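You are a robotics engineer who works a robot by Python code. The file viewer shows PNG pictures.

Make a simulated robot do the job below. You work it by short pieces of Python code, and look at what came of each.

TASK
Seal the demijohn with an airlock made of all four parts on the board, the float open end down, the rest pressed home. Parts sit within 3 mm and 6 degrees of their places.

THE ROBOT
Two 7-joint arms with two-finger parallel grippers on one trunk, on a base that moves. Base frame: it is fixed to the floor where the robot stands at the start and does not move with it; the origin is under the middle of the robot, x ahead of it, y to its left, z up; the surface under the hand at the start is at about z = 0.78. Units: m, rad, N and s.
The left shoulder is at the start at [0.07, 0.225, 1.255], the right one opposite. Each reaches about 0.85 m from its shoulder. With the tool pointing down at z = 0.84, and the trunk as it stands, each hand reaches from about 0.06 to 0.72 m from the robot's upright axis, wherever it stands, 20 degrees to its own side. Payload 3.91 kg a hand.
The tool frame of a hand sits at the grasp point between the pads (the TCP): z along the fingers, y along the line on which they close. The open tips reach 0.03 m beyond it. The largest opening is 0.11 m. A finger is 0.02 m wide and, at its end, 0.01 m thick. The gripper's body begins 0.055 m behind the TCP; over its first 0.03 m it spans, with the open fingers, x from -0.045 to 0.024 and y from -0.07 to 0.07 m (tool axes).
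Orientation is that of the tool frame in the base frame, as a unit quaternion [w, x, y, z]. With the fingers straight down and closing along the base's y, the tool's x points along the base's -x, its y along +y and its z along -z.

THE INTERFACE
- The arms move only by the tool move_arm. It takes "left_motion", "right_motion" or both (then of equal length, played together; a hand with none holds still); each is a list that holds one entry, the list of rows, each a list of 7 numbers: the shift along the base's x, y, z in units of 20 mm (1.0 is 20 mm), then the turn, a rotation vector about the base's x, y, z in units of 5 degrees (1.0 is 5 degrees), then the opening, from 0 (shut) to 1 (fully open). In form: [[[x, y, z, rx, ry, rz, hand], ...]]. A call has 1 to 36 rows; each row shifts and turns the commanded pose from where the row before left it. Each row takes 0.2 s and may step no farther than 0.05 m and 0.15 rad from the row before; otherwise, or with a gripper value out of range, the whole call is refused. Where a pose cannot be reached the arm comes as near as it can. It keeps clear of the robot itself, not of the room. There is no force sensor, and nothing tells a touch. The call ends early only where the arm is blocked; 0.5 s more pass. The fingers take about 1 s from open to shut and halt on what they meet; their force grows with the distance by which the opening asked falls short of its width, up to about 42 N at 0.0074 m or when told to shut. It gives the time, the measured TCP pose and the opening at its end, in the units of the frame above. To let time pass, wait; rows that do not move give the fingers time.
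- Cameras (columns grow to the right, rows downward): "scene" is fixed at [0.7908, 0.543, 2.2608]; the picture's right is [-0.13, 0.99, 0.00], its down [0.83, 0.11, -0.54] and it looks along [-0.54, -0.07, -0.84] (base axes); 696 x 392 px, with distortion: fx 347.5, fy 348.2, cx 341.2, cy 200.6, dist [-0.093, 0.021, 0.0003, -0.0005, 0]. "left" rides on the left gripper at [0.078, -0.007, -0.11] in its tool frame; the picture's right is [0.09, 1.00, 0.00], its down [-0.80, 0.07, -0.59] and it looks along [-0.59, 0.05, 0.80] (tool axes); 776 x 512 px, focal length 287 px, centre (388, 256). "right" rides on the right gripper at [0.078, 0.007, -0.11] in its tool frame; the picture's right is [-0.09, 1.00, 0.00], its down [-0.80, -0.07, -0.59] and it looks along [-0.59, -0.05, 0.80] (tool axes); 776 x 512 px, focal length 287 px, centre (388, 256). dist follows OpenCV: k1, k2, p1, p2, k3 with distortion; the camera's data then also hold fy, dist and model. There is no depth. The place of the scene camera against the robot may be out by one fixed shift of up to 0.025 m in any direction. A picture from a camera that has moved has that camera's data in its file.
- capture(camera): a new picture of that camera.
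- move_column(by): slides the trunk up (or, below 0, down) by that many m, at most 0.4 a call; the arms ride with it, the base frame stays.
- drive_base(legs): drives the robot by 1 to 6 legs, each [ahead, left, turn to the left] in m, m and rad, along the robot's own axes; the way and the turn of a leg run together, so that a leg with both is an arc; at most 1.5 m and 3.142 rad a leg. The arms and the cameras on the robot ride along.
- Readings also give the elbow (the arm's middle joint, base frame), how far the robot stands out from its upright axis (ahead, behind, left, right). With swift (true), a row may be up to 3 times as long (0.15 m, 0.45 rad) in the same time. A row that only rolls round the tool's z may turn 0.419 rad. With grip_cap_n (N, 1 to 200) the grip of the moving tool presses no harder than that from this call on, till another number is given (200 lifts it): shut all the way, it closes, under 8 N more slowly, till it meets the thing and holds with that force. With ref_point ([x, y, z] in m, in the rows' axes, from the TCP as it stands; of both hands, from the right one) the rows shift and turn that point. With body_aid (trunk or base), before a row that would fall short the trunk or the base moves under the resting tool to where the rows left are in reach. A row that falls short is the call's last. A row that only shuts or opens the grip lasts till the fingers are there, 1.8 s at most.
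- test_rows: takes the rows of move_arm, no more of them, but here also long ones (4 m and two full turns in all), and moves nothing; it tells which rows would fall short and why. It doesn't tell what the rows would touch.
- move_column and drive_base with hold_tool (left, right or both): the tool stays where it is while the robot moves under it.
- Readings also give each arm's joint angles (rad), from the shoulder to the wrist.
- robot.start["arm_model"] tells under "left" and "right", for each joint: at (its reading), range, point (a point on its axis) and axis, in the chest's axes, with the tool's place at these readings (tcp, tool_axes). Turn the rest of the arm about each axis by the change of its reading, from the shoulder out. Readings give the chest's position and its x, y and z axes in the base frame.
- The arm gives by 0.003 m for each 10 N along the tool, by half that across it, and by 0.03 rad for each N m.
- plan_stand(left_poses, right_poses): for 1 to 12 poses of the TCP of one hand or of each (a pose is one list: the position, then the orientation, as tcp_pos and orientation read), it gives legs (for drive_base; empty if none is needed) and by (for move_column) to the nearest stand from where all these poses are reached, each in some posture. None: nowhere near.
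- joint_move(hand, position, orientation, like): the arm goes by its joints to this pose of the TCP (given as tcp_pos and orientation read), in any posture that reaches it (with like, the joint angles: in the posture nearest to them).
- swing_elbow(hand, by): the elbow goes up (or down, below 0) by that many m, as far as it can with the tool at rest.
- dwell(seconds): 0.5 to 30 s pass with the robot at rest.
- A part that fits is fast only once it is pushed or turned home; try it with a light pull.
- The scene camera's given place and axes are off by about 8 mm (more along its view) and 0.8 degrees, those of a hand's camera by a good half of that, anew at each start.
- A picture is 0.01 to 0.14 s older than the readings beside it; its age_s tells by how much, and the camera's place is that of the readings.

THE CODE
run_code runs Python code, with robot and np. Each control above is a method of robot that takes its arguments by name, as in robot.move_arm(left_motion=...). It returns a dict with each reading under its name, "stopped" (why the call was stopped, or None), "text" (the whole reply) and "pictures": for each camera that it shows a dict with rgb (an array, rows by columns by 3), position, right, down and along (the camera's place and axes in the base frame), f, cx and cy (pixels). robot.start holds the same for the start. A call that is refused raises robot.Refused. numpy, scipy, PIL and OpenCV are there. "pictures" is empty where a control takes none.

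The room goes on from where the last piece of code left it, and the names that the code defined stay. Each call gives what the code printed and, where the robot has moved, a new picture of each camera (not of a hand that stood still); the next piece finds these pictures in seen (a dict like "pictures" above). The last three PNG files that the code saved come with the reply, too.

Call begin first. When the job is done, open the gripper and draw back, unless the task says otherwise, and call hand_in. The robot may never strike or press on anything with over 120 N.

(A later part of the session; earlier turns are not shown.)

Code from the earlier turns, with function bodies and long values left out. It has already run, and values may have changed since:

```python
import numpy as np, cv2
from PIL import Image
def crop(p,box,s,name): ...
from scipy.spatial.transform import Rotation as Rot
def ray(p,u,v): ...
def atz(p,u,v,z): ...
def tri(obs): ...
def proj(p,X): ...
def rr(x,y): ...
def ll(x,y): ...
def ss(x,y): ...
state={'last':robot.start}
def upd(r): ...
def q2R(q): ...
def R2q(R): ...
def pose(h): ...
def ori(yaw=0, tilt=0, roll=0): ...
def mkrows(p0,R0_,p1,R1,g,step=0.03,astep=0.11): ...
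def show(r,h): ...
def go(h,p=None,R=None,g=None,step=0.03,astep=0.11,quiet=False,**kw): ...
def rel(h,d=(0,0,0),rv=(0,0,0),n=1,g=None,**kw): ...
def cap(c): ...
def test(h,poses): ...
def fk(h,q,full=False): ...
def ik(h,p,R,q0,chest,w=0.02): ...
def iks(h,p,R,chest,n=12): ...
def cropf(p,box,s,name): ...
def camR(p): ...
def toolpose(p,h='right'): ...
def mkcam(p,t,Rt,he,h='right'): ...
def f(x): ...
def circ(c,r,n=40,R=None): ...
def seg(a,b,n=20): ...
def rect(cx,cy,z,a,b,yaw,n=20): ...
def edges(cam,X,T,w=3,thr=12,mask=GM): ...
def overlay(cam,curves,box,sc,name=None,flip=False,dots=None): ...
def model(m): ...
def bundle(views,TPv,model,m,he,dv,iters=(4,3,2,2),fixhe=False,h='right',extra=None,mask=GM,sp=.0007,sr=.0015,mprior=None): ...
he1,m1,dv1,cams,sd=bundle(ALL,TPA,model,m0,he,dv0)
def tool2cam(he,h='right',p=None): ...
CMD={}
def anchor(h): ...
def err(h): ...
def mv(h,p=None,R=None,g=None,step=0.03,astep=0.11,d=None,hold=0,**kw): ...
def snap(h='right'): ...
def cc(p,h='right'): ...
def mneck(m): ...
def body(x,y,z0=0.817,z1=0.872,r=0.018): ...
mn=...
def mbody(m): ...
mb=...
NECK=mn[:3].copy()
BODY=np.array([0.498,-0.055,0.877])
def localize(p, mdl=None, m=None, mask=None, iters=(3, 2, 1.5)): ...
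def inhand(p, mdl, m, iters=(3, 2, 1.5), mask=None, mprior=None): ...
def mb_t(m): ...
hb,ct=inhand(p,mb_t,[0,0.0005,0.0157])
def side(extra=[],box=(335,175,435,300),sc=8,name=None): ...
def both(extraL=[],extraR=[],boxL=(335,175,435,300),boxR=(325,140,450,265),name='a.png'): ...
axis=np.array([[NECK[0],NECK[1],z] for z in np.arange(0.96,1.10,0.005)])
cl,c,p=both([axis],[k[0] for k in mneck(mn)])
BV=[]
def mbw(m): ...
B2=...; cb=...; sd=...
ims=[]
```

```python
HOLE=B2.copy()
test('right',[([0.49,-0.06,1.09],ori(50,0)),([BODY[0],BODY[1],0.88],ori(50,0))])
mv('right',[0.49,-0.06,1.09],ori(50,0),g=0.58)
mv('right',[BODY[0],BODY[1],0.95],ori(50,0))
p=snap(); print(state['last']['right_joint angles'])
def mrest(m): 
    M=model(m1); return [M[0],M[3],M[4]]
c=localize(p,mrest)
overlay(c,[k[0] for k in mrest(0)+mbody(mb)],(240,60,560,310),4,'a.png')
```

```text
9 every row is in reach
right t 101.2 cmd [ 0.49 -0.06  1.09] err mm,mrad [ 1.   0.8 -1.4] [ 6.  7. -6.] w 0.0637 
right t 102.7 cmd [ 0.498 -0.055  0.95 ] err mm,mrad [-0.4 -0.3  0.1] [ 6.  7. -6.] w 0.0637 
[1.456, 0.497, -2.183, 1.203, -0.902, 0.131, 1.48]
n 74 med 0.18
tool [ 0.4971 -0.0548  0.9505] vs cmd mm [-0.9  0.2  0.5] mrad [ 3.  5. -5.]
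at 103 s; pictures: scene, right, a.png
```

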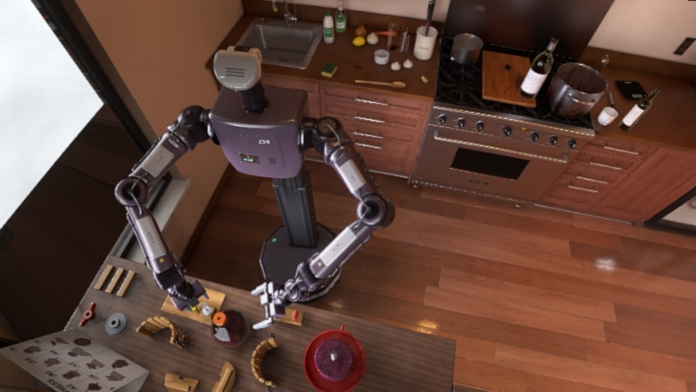

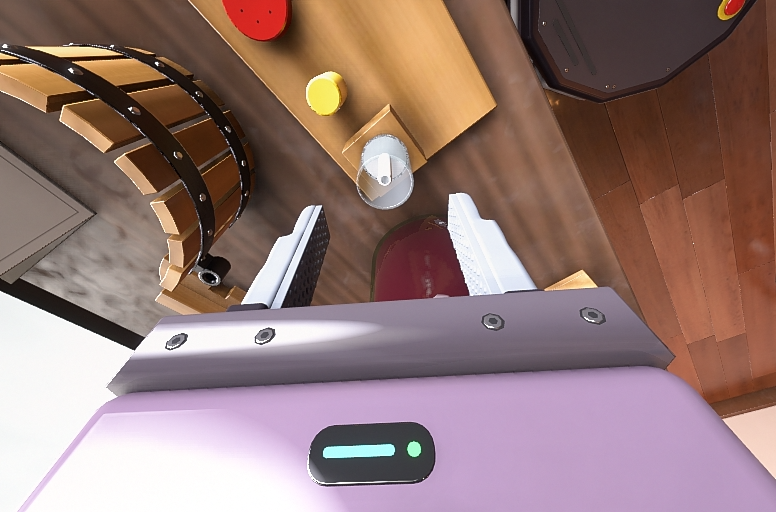

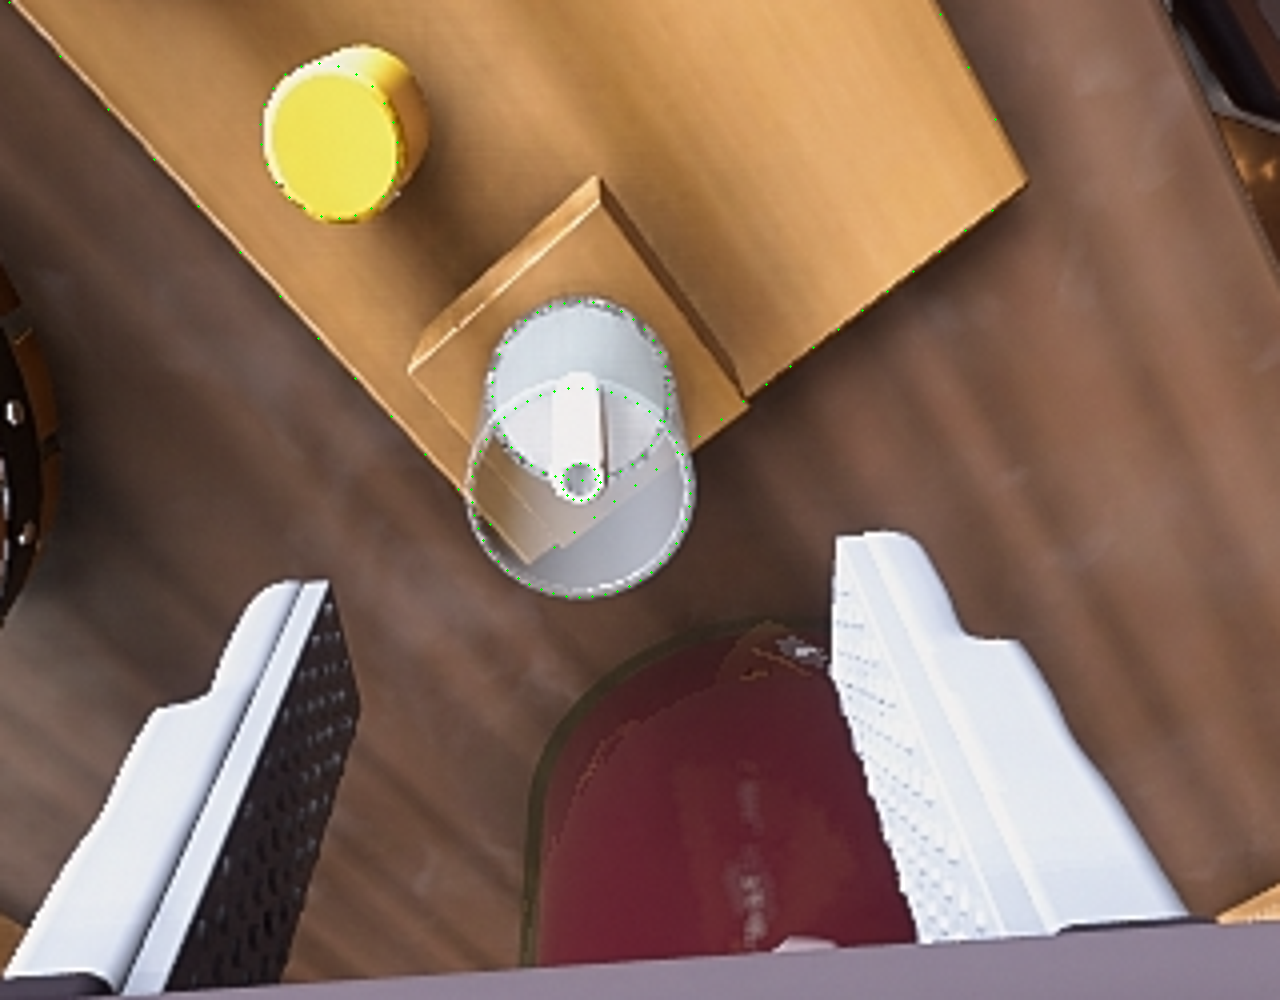

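```python
mv('right',[0.4985,-0.0547,0.881],step=0.015)
p=snap(); c=localize(p,mrest)
a=overlay(c,[k[0] for k in mrest(0)+mbody(mb)],(300,130,470,310),5)
mv('right',g=0.42)
mv('right',g=0.0,grip_cap_n=7)
mv('right',g=0.0,hold=2,grip_cap_n=30)
p=snap(); c=localize(p,mrest)
b=overlay(c,[k[0] for k in mrest(0)+mbody(mb)],(300,130,470,310),5)
Image.fromarray(np.hstack([a,b])).save('a.png')
```

```text
right t 104.6 cmd [ 0.4985 -0.0547  0.881 ] err mm,mrad [-0.9  1.6  0.6] [ 4.  6. -5.] w 0.0637 
n 71 med 0.262
tool [ 0.498  -0.0537  0.8811] vs cmd mm [-0.5  1.   0.1] mrad [ 4.  5. -4.]
right t 105.8 cmd [ 0.4985 -0.0547  0.881 ] err mm,mrad [-1.2  1.1  0.3] [ 6.  5. -5.] w 0.0467 
right t 107.4 cmd [ 0.4985 -0.0547  0.881 ] err mm,mrad [-0.7  1.4  1.1] [-3.  1. -5.] w 0.0374 
right t 108.8 cmd [ 0.4985 -0.0547  0.881 ] err mm,mrad [-0.6  0.5  0.5] [-3.  1. -5.] w 0.0368 
n 68 med 0.279
tool [ 0.4982 -0.0547  0.8818] vs cmd mm [-0.3  0.   0.8] mrad [-3.  0. -5.]
at 109 s; pictures: scene, right, a.png
```

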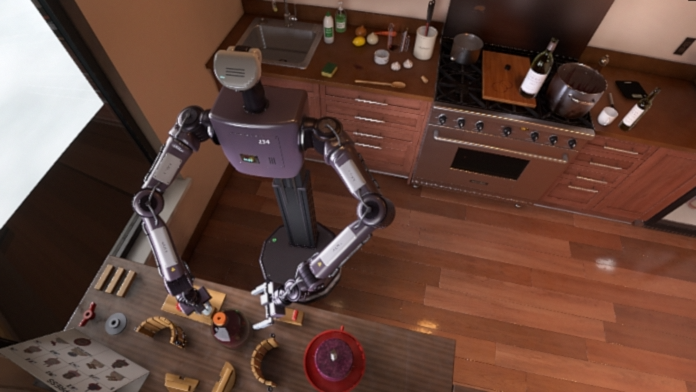

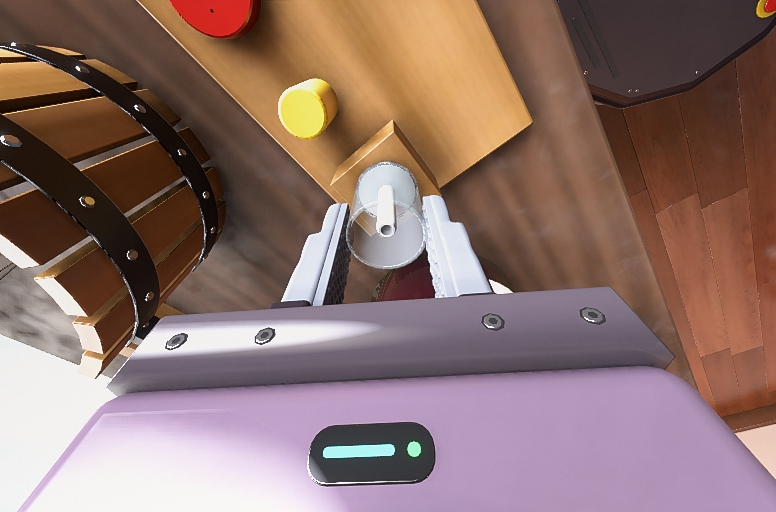

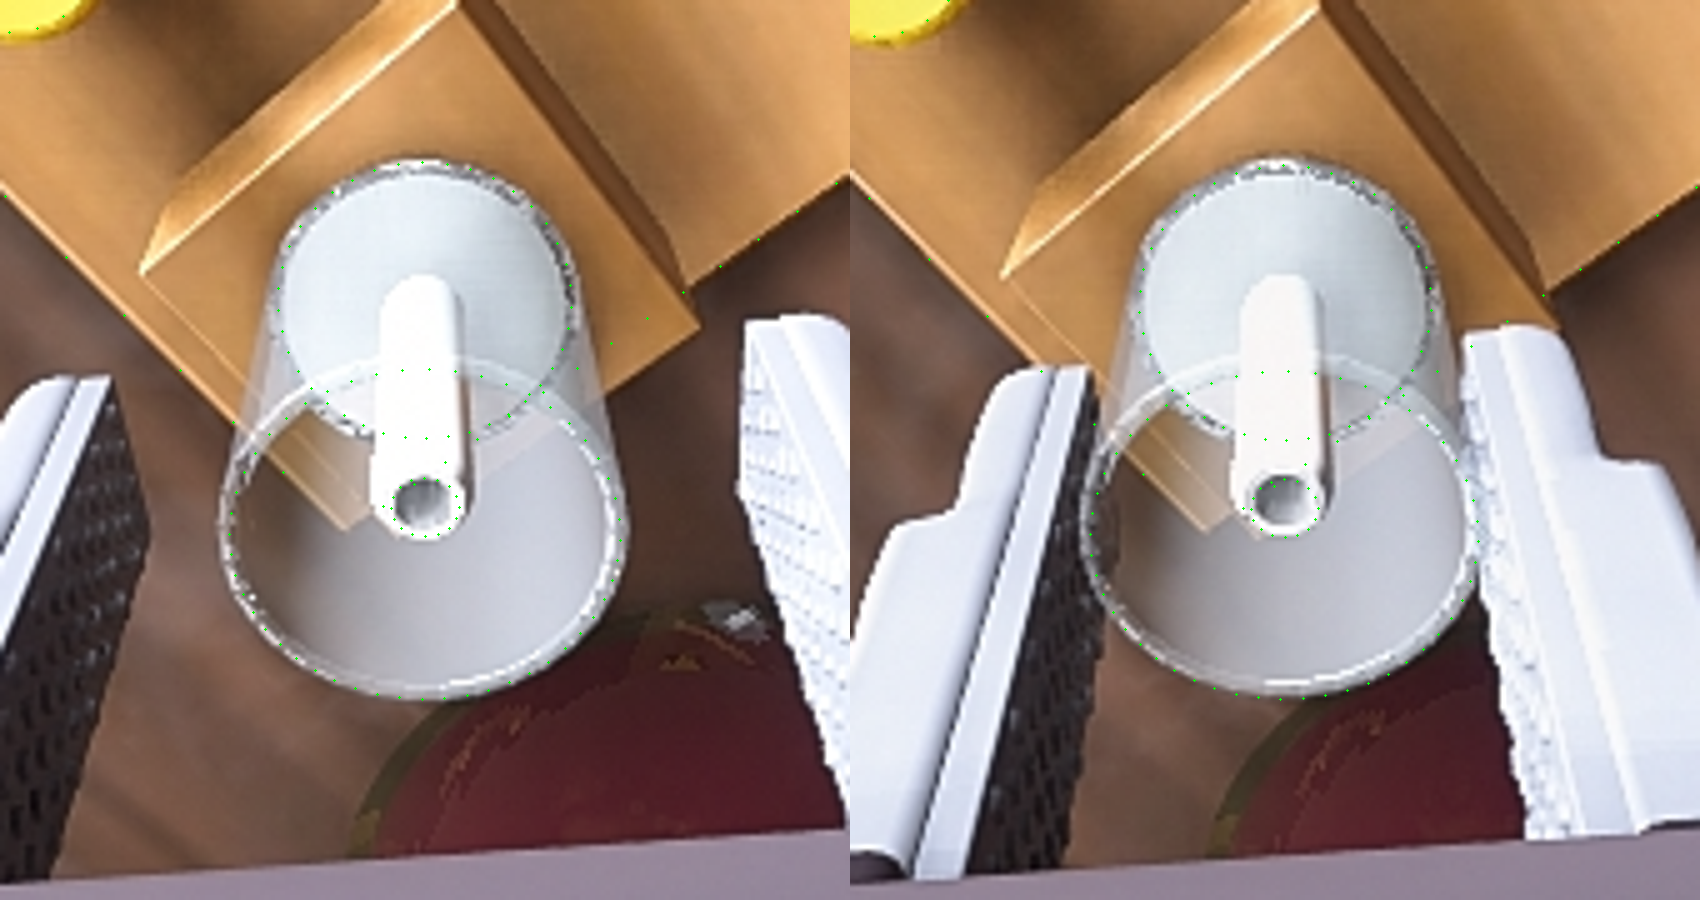

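```python
mv('right',d=[0,0,0.015],step=0.003)
mv('right',d=[0,0,0.03],step=0.006)
p=snap(); c=localize(p,mrest)
overlay(c,[k[0] for k in mrest(0)],(300,100,470,310),5,'a.png')
```

```text
right t 110.8 cmd [ 0.4985 -0.0547  0.896 ] err mm,mrad [ 0.3 -0.9 -0.7] [-3.  1. -5.] w 0.0368 
right t 112.3 cmd [ 0.4985 -0.0547  0.926 ] err mm,mrad [-1.1  0.4 -0.2] [-3.  1. -5.] w 0.0368 
n 70 med 0.19
tool [ 0.4984 -0.0542  0.9261] vs cmd mm [-0.1  0.5  0.1] mrad [-2.  0. -5.]
at 113 s; pictures: scene, right, a.png
```

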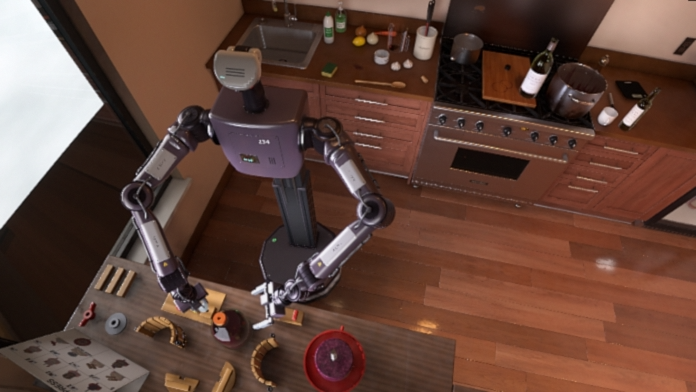

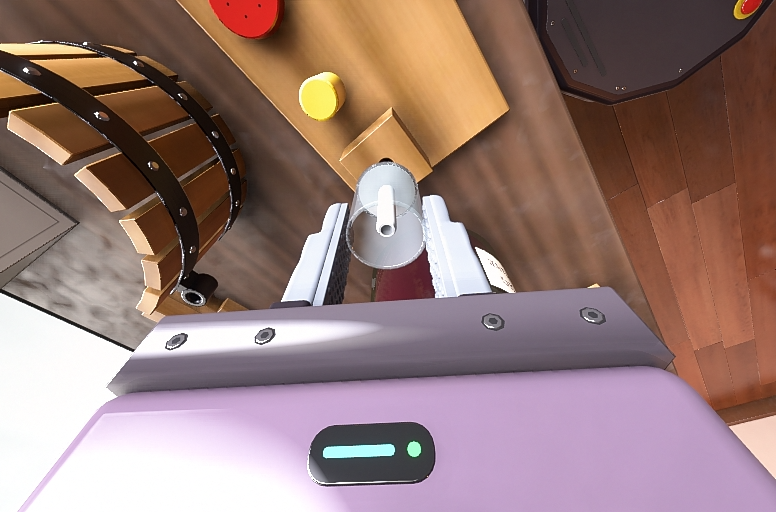

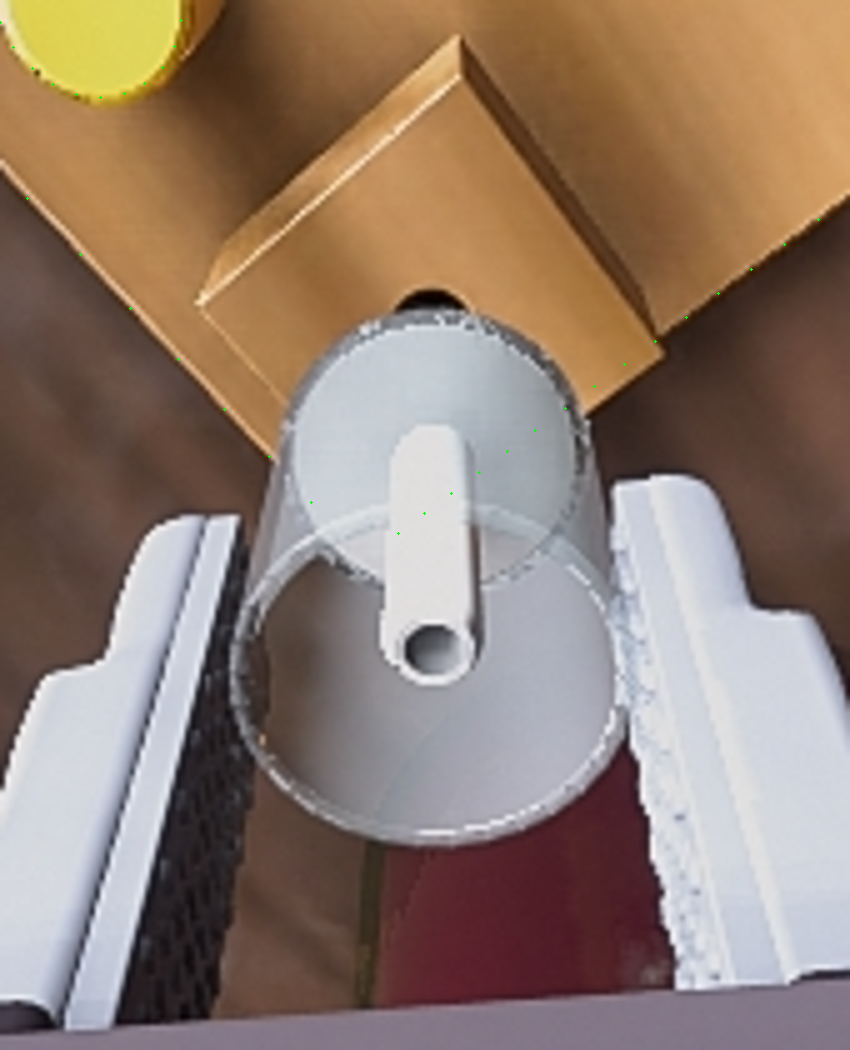

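```python
test('right',[([0.495,-0.06,1.15],ori(40)),([HOLE[0],HOLE[1],1.15],ori(18)),([HOLE[0],HOLE[1],1.07],ori(18))])
mv('right',[0.495,-0.06,1.15],ori(40))
mv('right',[HOLE[0],HOLE[1],1.15],ori(18))
mv('right',[HOLE[0],HOLE[1],1.13],ori(18))
print(state['last']['right_joint angles'])
axis=np.array([[HOLE[0],HOLE[1],HOLE[2]+z] for z in np.arange(-0.05,0.10,0.005)])
cl,c,p=both([axis],[k[0] for k in mbw(HOLE)],boxR=(325,125,450,275))
```

```text
11 every row is in reach
right t 115.0 cmd [ 0.495 -0.06   1.15 ] err mm,mrad [-0.2 -0.8  0.2] [ 1.  3. -2.] w 0.0368 
right t 116.8 cmd [0.5586 0.0797 1.15  ] err mm,mrad [1.2 1.5 1.4] [ 1. -6.  5.] w 0.0368 
right t 117.7 cmd [0.5586 0.0797 1.13  ] err mm,mrad [ 1.3  1.7 -0.1] [-3. -5. -5.] w 0.0368 
[1.738, 0.185, -2.023, 1.061, -1.272, 0.339, 2.147]
tool [0.5598 0.0811 1.1298] vs cmd [ 1.2  1.4 -0.2]
at 119 s; pictures: scene, right, a.png
```

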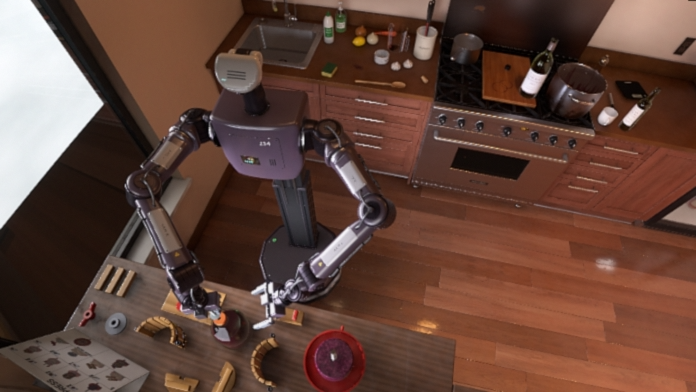

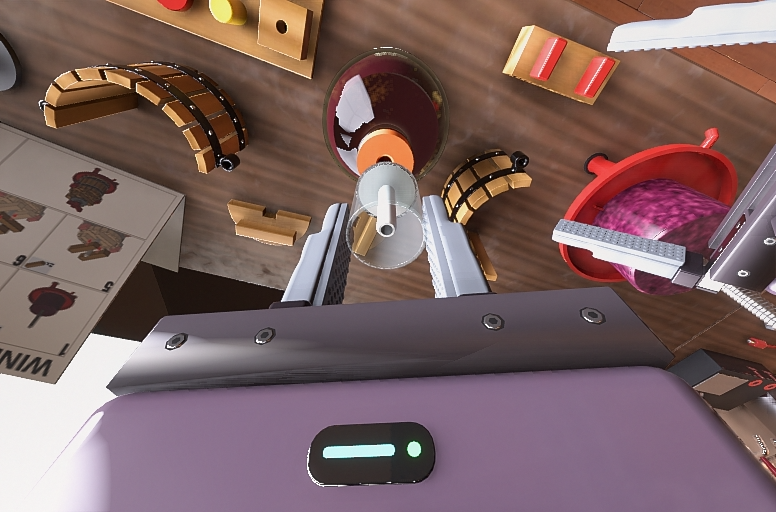

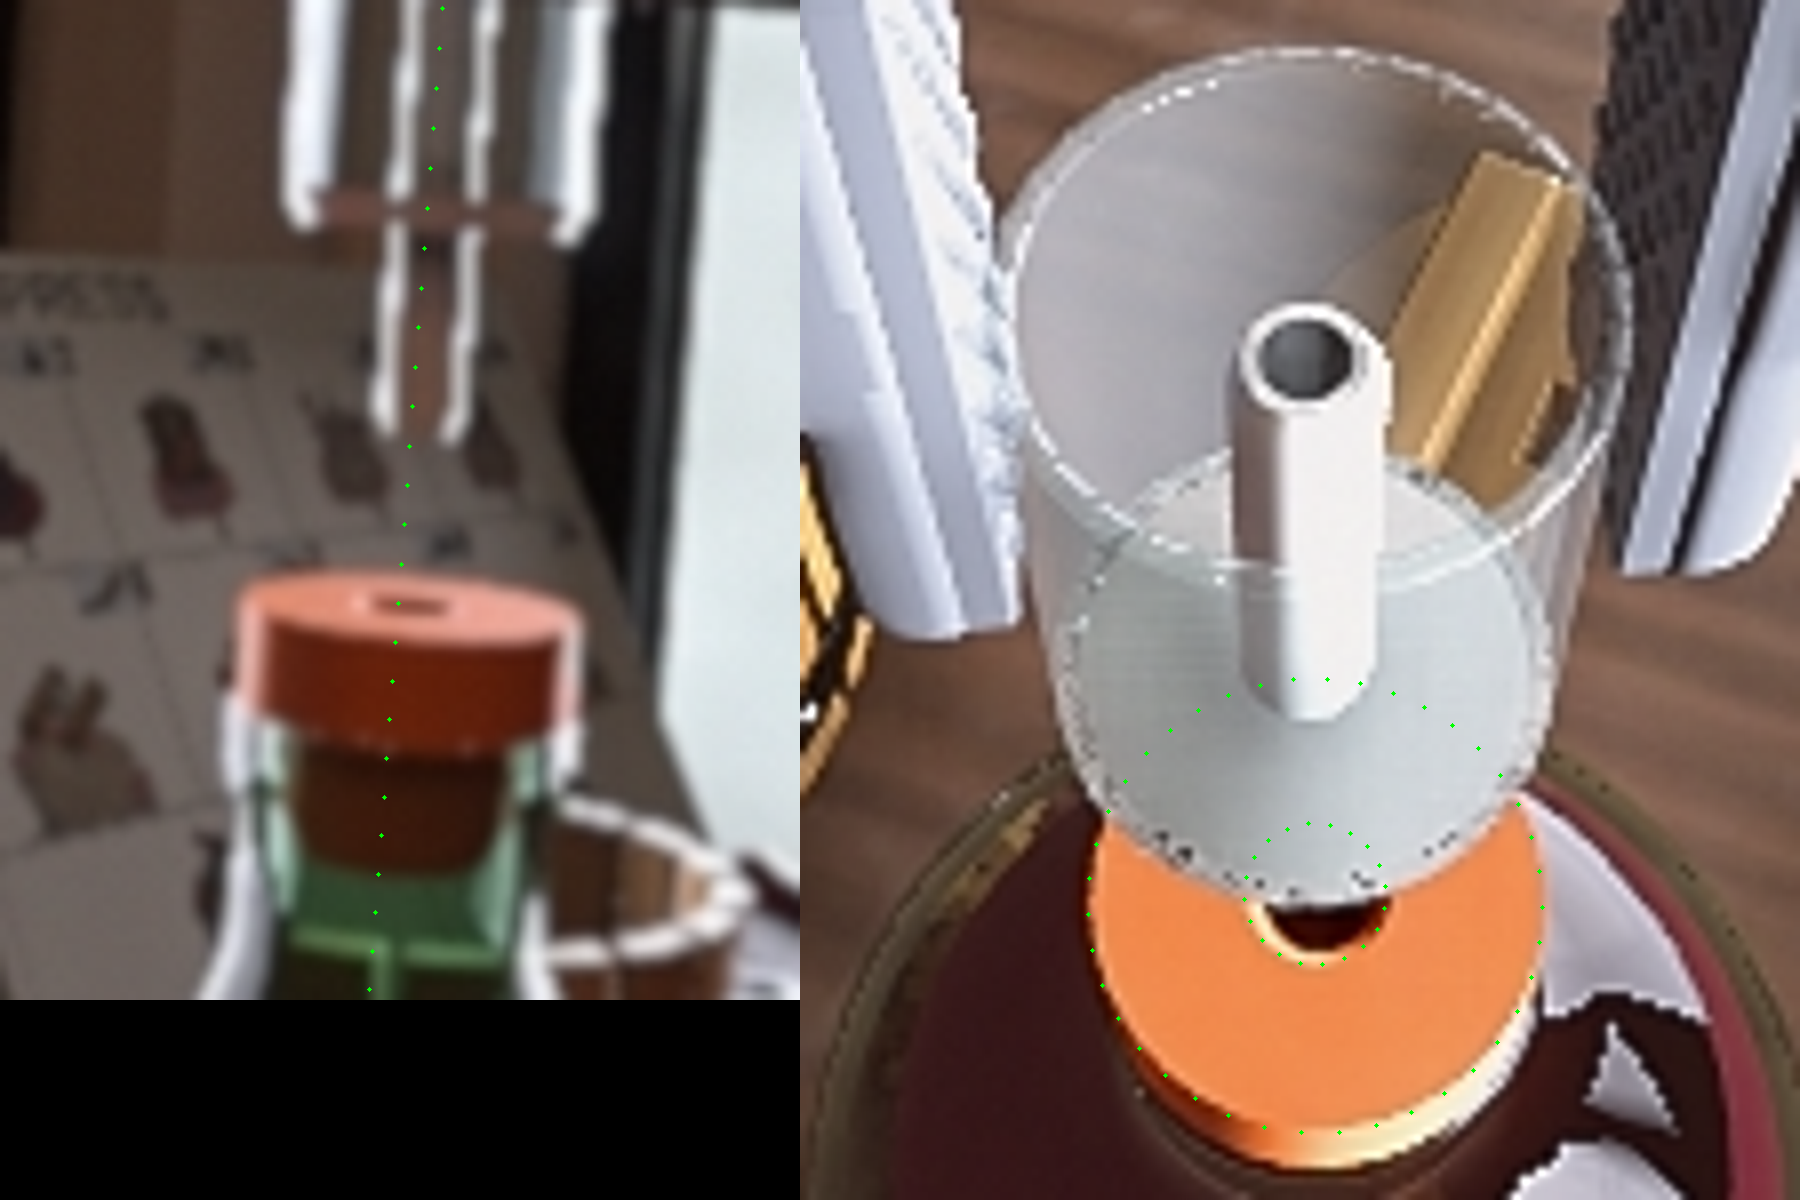

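```python
def mbody_t(m):
    top=np.array([m[0],m[1],m[2]]); R=Rot.from_rotvec([m[3],m[4],0]); ax=R.apply([0,0,1])
    return [circ(top,0.0187,60,R),circ(top+ax*0.0072,0.0028,16,R),circ(top+ax*0.0545,0.0187,50,R)]
hy,ct=inhand(p,mbody_t,[0,0,0.0048,0,0],iters=(2,1.5,1.5),mprior=np.array([.003,.003,.002,.02,.02])); print(hy.round(4))
def near(cv,k=0.25):
    X,T=cv; c0=X.mean(0); s_=(X-c0)[:,0]>-k*np.linalg.norm(X[0]-c0); return X[s_],T[s_]
def bung_in_tool(p,k=0.2):
    t,Rt=toolpose(p); h0=Rt.inv().apply(HOLE-t)
    mm,ct=inhand(p,lambda m:[near(circ(m[:3],0.0215,80),k)],h0,iters=(3,2,1.5),mprior=np.array([.005,.005,.0005]))
    print('bung in tool by readings',h0.round(4),'by picture',mm.round(4)); return mm,ct
mm,ct=bung_in_tool(p)
print('stem tip',(hy[:3]+Rot.from_rotvec([hy[3],hy[4],0]).apply([0,0,0.0545+0.028])).round(4))
overlay(ct,[k[0] for k in mbody_t(hy)]+[circ(mm,0.0215)[0],circ(mm,0.0067,20)[0]],(325,115,450,280),8,'a.png',True)
```

```text
n 89 med 0.212
[ 0.0018  0.0003  0.004   0.0062 -0.0256]
n 43 med 0.047
bung in tool by readings [ 0.0017 -0.0005  0.1088] by picture [ 0.0014 -0.0007  0.1088]
stem tip [-0.0003 -0.0002  0.0865]
at 119 s; pictures: a.png
```

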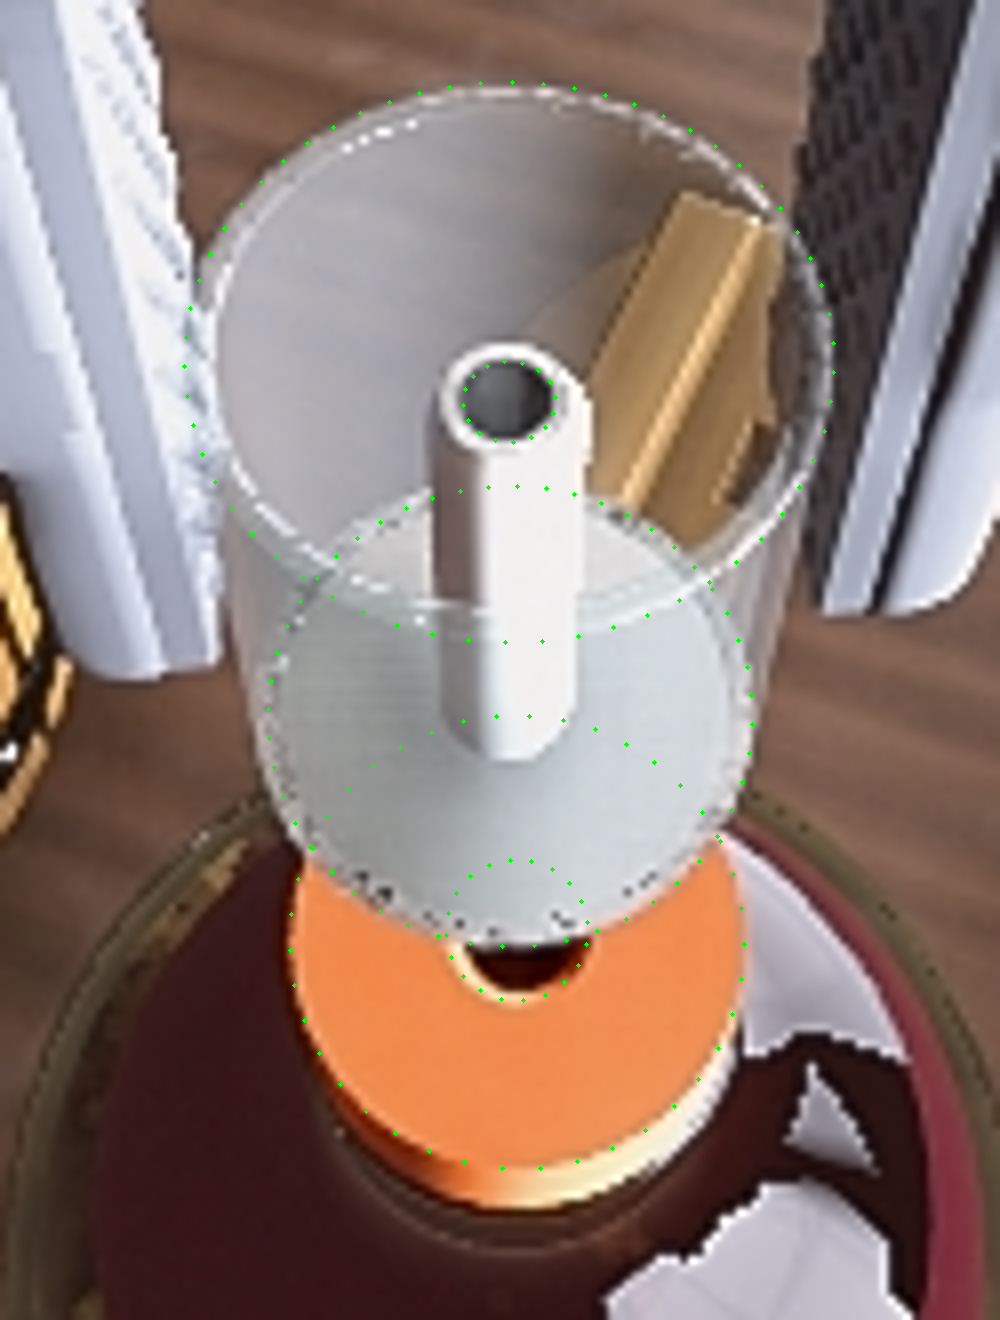

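```python
Rt=CMD['right'][1]
mv('right',d=Rt.apply([0,-0.0006,0])+[0,0,-0.018],step=0.005)
cl,c,p=both([axis],[k[0] for k in mbw(HOLE)],boxR=(325,125,450,275))
mm,ct=bung_in_tool(p,-0.2)
```

```text
right t 120.5 cmd [0.5587 0.0791 1.112 ] err mm,mrad [-0.5  0.5  0.4] [-4. -3. -5.] w 0.0368 
tool [0.5588 0.0796 1.1125] vs cmd [0.  0.4 0.5]
n 33 med 0.07
bung in tool by readings [0.0003 0.0005 0.0915] by picture [-0.0004  0.0011  0.0915]
at 122 s; pictures: scene, right, a.png
```

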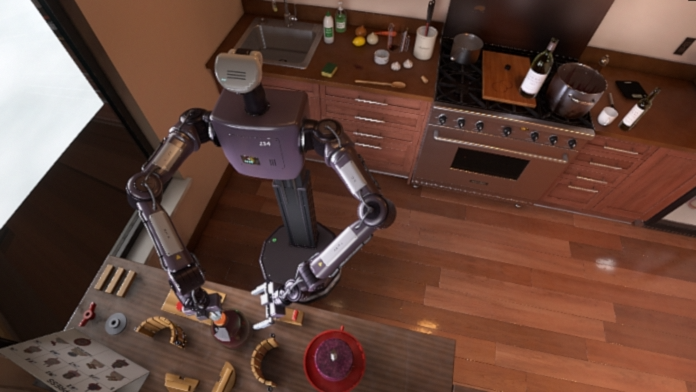

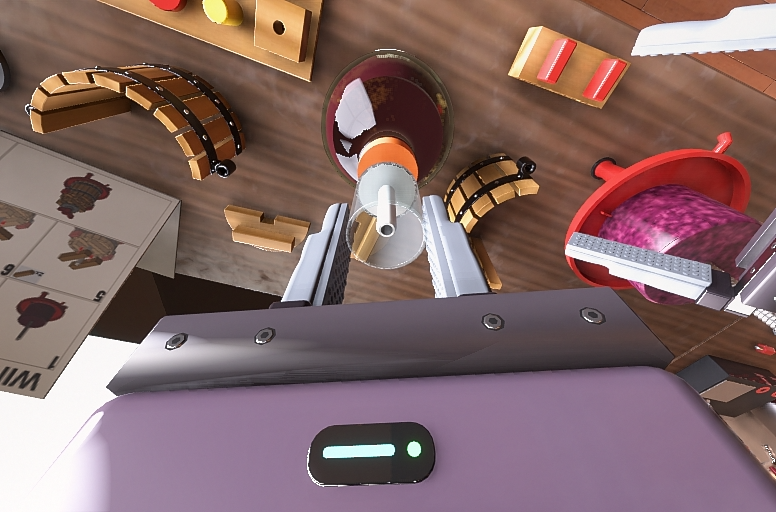

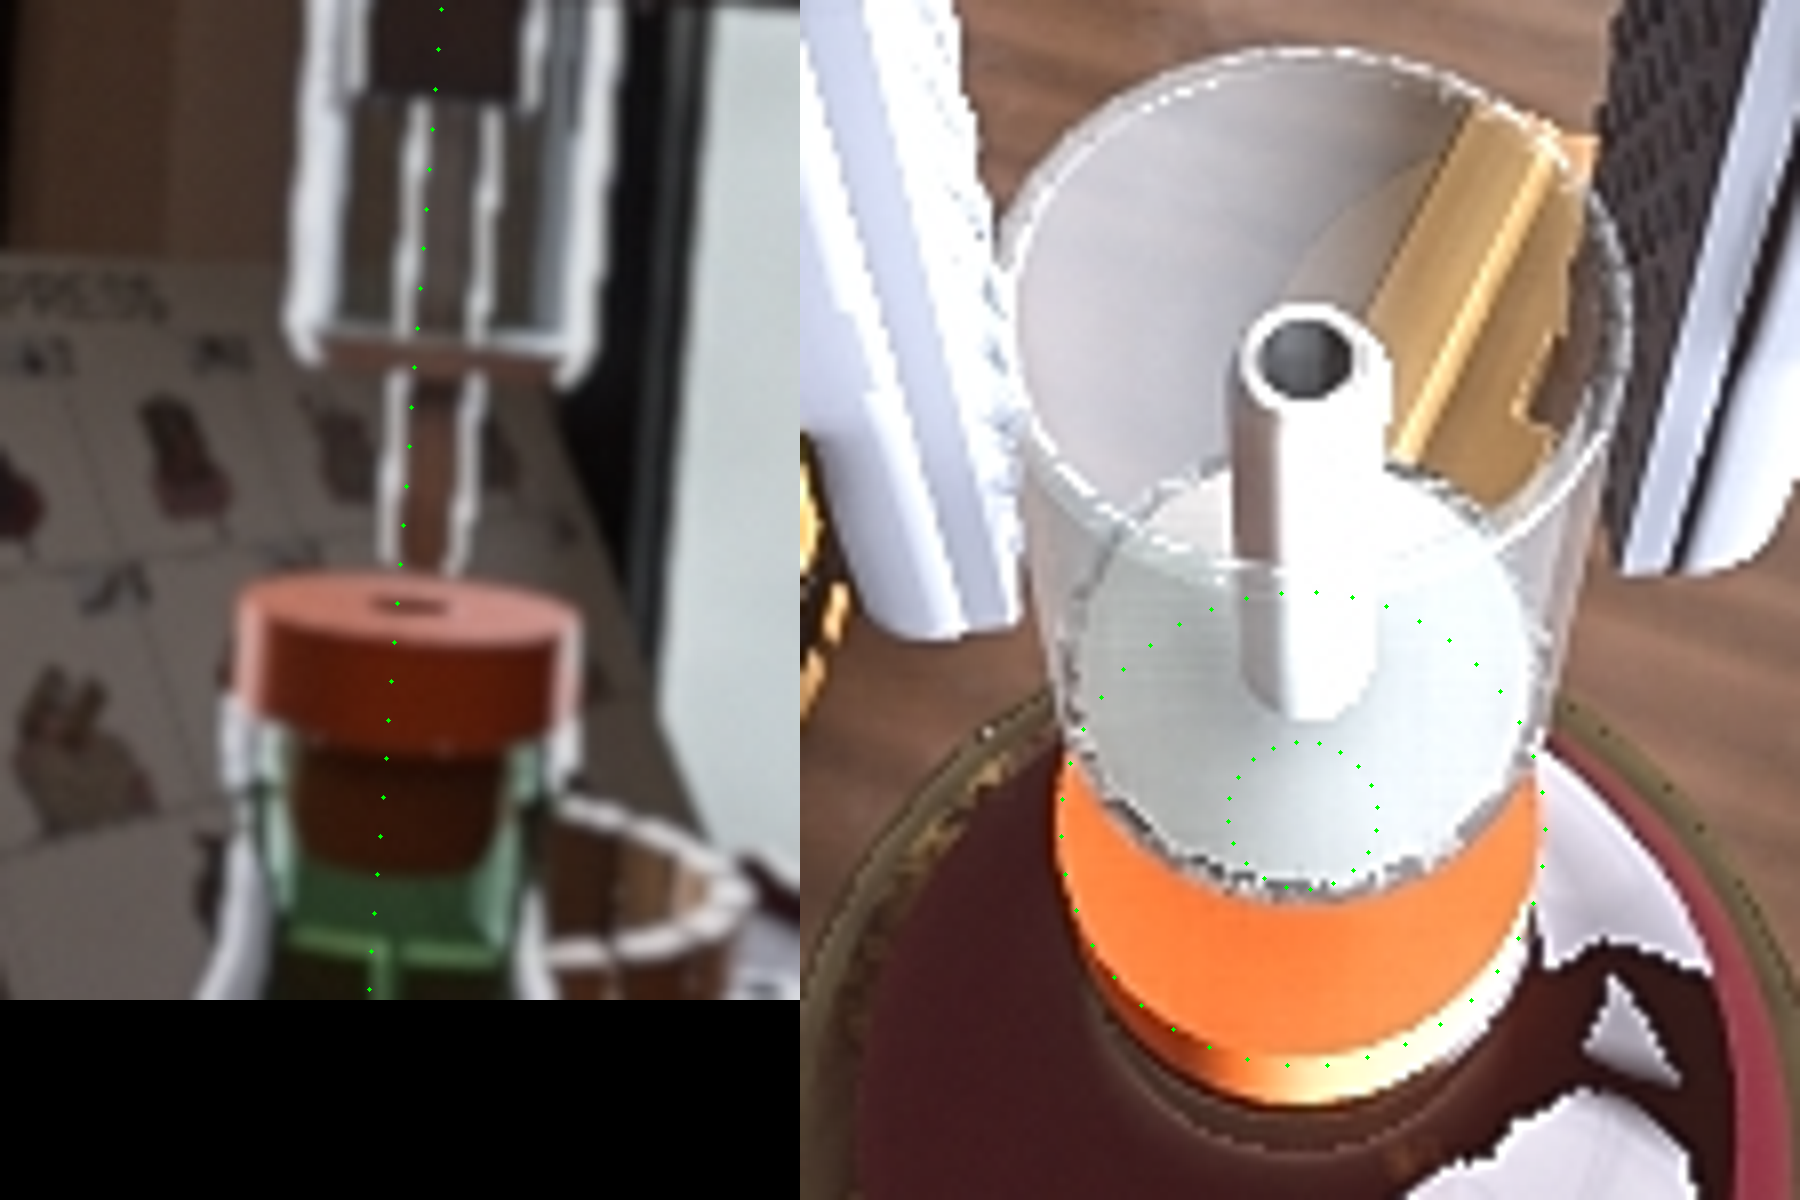

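```python
mv('right',d=Rt.apply([-0.0013,0.0009,0])+[0,0,-0.002],step=0.001)
cl,c,p=both([axis],[k[0] for k in mbw(HOLE)],boxR=(325,125,450,275))
mm,ct=bung_in_tool(p,-0.2)
```

```text
right t 122.6 cmd [0.5597 0.0804 1.11  ] err mm,mrad [ 1.1 -0.2 -0.1] [-2. -2. -5.] w 0.0368 
tool [0.5601 0.0793 1.1097] vs cmd [ 0.4 -1.1 -0.3]
n 32 med 0.056
bung in tool by readings [0.0015 0.0012 0.0887] by picture [0.0012 0.0006 0.0887]
at 124 s; pictures: scene, a.png
```

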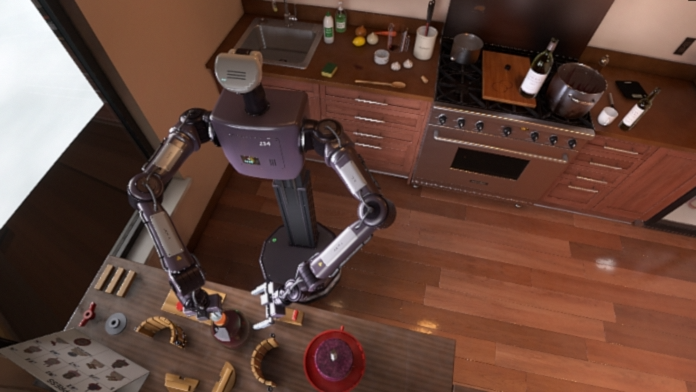

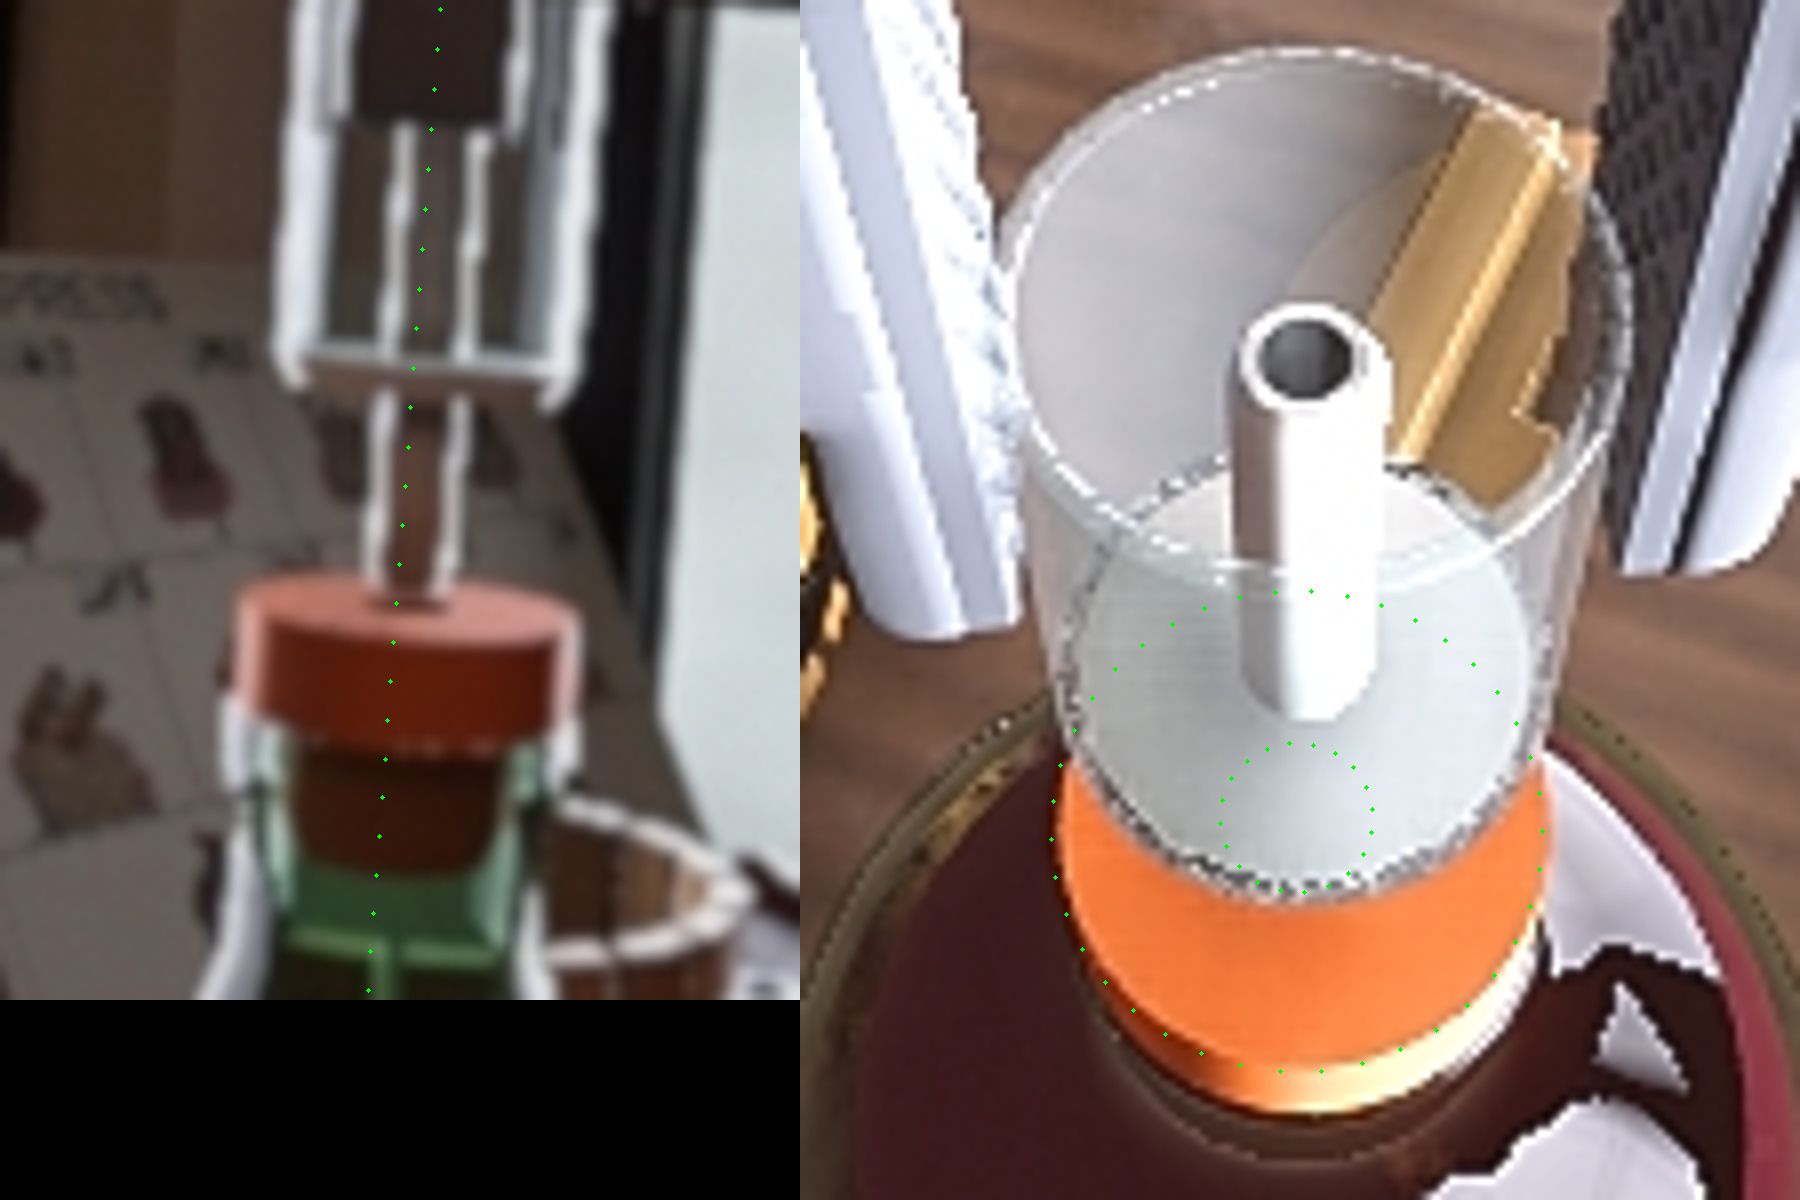

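```python
mv('right',d=Rt.apply([0,0.0003,0])+[0,0,-0.004],step=0.0015)
for i in range(5):
    r=mv('right',d=[0,0,-0.005],step=0.0017)
    if err('right')[0][2]>4: break
cl,c,p=both([axis],[k[0] for k in mbw(HOLE)],boxR=(325,125,450,275))
```

```text
right t 124.5 cmd [0.5596 0.0807 1.106 ] err mm,mrad [-0.1 -0.3 -0.4] [-4. -3. -5.] w 0.0368 
right t 125.4 cmd [0.5596 0.0807 1.101 ] err mm,mrad [ 0.1 -0.2  0. ] [-7. -5. -7.] w 0.0368 
right t 126.2 cmd [0.5596 0.0807 1.096 ] err mm,mrad [-0.1  0.2  1.1] [-5. -5. -3.] w 0.0368 
right t 127.1 cmd [0.5596 0.0807 1.091 ] err mm,mrad [-0.  -0.8 -0.2] [-4. -3. -5.] w 0.0368 
right t 128.1 cmd [0.5596 0.0807 1.086 ] err mm,mrad [-0.3 -0.2 -0.8] [-4. -3. -5.] w 0.0368 
right t 129.2 cmd [0.5596 0.0807 1.081 ] err mm,mrad [ 0.4 -0.3 -0.3] [-6. -3. -5.] w 0.0368 
tool [0.5588 0.0798 1.0816] vs cmd [-0.8 -0.9  0.6]
at 130 s; pictures: scene, right, a.png
```

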